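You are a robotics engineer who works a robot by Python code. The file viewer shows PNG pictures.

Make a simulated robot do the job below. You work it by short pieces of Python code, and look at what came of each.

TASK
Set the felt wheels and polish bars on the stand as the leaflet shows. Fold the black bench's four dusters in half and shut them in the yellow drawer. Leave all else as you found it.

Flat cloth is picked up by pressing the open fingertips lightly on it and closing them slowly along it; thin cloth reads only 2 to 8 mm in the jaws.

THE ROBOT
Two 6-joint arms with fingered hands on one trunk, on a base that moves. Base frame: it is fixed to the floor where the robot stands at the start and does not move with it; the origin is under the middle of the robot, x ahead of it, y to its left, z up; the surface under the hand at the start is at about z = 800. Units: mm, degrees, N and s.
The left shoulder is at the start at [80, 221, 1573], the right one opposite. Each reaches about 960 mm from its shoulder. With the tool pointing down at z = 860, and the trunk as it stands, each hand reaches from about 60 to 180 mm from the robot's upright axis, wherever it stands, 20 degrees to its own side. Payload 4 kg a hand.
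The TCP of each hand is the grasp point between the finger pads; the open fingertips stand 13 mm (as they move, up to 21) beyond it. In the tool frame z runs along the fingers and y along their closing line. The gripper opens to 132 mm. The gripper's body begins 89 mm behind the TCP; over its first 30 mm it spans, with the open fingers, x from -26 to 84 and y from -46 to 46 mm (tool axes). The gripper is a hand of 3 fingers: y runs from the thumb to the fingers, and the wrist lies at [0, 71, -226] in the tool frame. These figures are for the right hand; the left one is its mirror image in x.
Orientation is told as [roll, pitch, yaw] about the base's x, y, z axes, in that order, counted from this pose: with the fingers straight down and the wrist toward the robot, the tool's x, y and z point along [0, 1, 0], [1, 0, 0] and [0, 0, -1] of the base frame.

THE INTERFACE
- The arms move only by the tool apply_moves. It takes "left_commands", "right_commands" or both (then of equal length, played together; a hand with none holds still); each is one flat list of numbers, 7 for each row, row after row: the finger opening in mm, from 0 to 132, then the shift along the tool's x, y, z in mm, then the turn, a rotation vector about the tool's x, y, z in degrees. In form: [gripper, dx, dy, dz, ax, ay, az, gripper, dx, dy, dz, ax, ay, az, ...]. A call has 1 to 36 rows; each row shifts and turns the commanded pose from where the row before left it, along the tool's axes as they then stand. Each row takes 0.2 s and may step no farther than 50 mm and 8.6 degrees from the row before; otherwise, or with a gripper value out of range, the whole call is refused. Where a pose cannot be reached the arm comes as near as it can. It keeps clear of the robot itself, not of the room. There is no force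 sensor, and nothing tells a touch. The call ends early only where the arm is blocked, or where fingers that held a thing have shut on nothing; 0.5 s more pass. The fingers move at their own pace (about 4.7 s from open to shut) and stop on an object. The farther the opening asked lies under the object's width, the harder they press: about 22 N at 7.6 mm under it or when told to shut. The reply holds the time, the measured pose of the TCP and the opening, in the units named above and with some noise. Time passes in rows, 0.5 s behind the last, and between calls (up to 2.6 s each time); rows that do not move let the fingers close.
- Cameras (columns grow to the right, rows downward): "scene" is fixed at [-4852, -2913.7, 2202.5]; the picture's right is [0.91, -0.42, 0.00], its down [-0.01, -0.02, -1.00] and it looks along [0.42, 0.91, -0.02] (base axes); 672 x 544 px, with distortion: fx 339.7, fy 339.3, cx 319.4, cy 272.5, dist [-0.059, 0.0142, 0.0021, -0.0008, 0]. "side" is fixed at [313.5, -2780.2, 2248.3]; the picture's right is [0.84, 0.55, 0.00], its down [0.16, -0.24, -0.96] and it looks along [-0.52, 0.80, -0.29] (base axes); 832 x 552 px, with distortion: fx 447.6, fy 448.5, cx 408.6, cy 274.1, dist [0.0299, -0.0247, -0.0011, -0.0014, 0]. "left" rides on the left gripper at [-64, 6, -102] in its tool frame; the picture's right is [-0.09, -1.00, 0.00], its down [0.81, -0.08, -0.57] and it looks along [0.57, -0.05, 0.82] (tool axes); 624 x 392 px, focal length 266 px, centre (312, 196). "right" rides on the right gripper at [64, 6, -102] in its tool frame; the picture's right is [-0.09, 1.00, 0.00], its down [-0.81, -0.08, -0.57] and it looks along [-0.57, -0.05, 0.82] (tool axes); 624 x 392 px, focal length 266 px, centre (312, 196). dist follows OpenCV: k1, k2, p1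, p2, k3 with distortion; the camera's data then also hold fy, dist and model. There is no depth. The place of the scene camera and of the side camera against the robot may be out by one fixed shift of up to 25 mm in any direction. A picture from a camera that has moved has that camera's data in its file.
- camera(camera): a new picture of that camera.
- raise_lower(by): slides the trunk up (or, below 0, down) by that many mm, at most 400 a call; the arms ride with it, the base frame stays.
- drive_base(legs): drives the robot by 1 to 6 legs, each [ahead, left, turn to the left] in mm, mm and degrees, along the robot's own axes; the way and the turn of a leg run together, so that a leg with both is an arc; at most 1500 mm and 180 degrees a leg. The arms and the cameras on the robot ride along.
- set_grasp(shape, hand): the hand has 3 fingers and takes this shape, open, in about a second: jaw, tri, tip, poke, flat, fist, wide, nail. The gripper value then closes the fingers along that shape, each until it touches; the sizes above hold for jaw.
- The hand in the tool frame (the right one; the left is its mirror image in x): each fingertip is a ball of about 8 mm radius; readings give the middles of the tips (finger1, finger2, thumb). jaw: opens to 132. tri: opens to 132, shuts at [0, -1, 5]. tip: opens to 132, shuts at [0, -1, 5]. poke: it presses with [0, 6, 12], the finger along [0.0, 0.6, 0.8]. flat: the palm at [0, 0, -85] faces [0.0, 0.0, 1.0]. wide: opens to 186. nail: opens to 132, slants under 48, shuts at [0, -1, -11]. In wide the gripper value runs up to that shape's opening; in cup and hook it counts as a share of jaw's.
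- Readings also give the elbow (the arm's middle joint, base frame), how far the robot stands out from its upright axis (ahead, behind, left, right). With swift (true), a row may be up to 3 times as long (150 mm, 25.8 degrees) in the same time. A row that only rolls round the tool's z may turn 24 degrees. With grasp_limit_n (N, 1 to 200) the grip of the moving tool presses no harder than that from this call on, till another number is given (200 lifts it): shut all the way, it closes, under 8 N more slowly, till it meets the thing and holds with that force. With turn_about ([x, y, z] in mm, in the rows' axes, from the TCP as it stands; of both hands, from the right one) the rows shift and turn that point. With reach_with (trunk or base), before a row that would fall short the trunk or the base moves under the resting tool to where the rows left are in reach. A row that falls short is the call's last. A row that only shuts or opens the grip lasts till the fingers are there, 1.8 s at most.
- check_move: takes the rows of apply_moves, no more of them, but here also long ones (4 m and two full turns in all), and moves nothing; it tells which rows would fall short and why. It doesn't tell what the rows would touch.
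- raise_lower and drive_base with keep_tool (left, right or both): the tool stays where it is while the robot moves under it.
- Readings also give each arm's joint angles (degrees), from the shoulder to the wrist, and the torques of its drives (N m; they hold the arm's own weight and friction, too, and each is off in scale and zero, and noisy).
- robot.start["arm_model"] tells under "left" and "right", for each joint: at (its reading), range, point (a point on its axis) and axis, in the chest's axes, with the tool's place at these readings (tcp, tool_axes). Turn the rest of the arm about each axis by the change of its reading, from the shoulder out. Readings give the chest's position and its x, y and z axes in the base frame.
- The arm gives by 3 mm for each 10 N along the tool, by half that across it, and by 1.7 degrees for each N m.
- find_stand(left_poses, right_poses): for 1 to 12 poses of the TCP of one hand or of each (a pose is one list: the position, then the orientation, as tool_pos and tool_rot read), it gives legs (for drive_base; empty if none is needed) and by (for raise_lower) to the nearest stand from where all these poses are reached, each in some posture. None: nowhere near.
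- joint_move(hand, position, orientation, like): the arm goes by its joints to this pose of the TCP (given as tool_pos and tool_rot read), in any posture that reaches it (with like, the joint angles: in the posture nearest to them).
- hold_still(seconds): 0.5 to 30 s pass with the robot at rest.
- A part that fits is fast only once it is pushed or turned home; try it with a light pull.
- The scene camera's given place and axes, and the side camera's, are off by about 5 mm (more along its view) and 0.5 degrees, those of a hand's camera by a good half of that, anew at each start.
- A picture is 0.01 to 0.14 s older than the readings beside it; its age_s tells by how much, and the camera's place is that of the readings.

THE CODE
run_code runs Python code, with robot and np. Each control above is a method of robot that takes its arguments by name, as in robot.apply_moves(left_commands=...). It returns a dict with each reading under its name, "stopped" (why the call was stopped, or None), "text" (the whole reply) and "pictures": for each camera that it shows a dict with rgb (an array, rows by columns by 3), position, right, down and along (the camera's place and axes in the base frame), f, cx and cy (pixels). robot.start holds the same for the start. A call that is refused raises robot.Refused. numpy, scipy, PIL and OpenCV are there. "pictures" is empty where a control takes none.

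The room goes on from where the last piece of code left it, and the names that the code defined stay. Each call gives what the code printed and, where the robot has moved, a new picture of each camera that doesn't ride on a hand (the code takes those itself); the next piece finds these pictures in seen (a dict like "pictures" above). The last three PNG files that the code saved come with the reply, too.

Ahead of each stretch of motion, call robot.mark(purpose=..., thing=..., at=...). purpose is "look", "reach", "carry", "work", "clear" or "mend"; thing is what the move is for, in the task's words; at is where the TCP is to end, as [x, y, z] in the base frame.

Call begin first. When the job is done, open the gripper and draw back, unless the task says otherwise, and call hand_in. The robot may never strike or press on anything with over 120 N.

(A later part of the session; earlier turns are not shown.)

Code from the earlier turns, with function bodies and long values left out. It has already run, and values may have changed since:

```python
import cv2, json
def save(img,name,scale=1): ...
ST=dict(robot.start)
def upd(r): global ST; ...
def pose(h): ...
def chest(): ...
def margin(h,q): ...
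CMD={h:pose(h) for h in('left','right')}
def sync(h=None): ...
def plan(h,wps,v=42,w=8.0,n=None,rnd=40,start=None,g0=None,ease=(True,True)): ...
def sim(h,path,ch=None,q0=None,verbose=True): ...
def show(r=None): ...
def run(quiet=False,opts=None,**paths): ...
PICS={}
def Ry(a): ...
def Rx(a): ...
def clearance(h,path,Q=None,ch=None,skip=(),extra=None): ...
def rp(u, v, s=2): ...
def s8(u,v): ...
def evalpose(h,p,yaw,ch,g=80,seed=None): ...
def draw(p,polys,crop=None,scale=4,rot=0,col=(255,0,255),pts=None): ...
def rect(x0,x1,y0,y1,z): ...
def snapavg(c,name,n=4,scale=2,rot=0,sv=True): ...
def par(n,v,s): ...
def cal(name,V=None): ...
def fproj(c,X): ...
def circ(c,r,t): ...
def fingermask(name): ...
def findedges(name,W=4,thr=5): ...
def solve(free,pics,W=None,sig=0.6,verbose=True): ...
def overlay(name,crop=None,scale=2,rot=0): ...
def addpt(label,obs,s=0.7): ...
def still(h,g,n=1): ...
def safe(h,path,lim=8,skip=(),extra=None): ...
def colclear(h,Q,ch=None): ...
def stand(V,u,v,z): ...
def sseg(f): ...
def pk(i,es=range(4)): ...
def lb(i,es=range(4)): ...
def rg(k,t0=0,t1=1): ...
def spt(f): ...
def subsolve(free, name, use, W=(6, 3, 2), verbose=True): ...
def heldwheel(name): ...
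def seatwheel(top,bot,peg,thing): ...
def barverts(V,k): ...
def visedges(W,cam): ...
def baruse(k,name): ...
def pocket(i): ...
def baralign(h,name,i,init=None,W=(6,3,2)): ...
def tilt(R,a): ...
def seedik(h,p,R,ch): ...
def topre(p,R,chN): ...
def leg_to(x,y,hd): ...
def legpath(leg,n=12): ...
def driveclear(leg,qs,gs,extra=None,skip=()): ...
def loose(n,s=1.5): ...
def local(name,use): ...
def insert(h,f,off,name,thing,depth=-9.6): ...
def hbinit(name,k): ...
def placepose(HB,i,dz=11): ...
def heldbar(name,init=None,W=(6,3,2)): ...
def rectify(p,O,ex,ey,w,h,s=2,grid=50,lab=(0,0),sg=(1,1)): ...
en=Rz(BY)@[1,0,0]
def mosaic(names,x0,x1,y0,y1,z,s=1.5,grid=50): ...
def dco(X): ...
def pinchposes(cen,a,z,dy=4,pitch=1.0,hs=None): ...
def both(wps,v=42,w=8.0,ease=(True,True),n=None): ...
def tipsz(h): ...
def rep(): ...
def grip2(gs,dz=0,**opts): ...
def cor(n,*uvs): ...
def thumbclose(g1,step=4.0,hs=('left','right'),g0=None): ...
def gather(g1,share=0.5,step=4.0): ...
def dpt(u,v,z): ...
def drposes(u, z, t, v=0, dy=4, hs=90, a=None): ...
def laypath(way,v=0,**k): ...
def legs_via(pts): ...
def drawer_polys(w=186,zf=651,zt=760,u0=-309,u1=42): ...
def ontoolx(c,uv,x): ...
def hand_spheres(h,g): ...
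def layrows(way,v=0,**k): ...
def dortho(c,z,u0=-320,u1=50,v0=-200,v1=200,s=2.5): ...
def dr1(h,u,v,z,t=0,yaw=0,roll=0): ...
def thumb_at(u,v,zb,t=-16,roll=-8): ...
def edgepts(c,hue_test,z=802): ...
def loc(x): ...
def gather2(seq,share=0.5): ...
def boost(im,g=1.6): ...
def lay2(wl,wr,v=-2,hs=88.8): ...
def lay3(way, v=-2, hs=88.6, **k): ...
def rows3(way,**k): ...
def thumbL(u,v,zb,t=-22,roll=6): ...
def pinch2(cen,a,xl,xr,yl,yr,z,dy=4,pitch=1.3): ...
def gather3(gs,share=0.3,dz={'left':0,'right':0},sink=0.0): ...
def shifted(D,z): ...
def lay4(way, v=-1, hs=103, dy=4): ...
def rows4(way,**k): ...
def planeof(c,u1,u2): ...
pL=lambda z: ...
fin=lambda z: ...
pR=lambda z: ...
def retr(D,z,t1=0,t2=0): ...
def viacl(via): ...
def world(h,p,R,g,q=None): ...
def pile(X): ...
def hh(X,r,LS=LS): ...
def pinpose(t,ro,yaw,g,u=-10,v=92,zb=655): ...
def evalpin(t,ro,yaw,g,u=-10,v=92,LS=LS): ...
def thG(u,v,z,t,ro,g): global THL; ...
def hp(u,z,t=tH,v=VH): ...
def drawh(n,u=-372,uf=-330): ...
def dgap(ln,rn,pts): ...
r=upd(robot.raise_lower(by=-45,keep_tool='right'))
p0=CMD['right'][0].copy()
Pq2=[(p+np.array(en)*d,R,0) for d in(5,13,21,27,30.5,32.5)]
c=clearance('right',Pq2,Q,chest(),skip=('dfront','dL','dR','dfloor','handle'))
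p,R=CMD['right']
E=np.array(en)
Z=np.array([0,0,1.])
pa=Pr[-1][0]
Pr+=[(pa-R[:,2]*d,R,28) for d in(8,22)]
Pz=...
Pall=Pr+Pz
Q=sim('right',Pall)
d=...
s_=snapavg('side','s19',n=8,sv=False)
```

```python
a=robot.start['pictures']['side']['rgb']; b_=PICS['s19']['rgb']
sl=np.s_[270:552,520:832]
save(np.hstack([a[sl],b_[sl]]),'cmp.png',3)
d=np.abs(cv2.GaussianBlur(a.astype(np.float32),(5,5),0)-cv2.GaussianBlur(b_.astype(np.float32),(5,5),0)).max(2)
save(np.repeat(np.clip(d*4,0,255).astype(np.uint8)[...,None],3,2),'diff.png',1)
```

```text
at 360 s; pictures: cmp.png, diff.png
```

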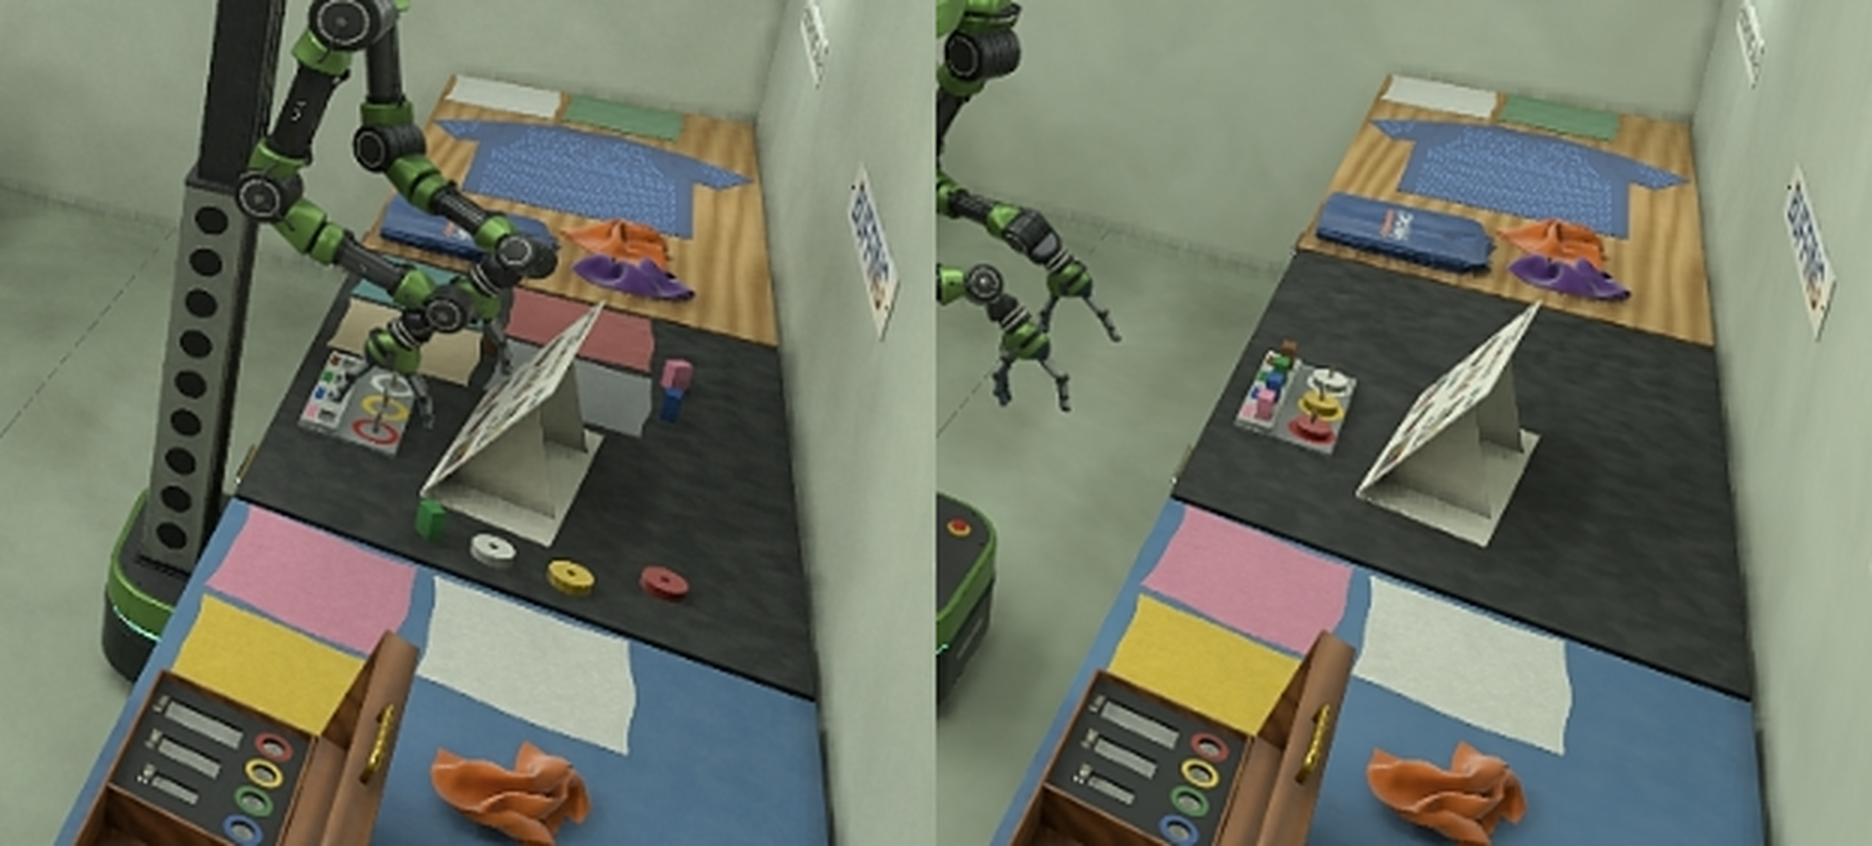

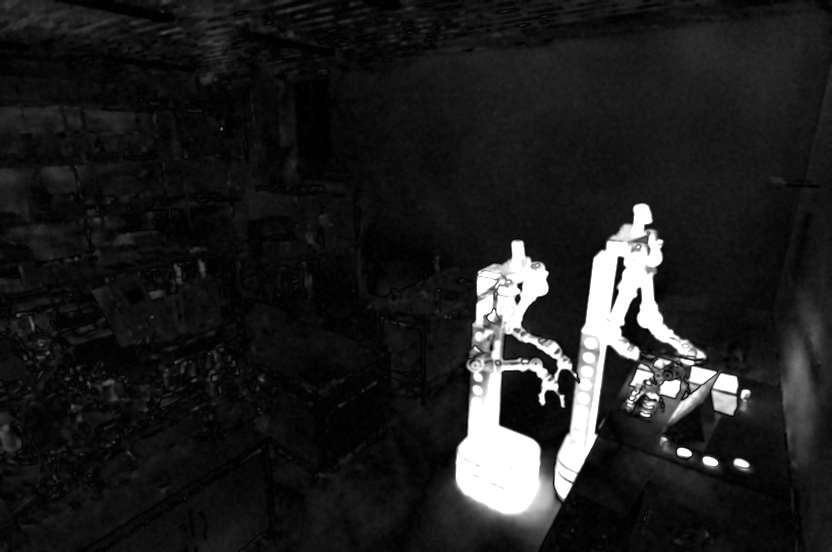

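Request:
hand_in()

```text
Handed in.
```

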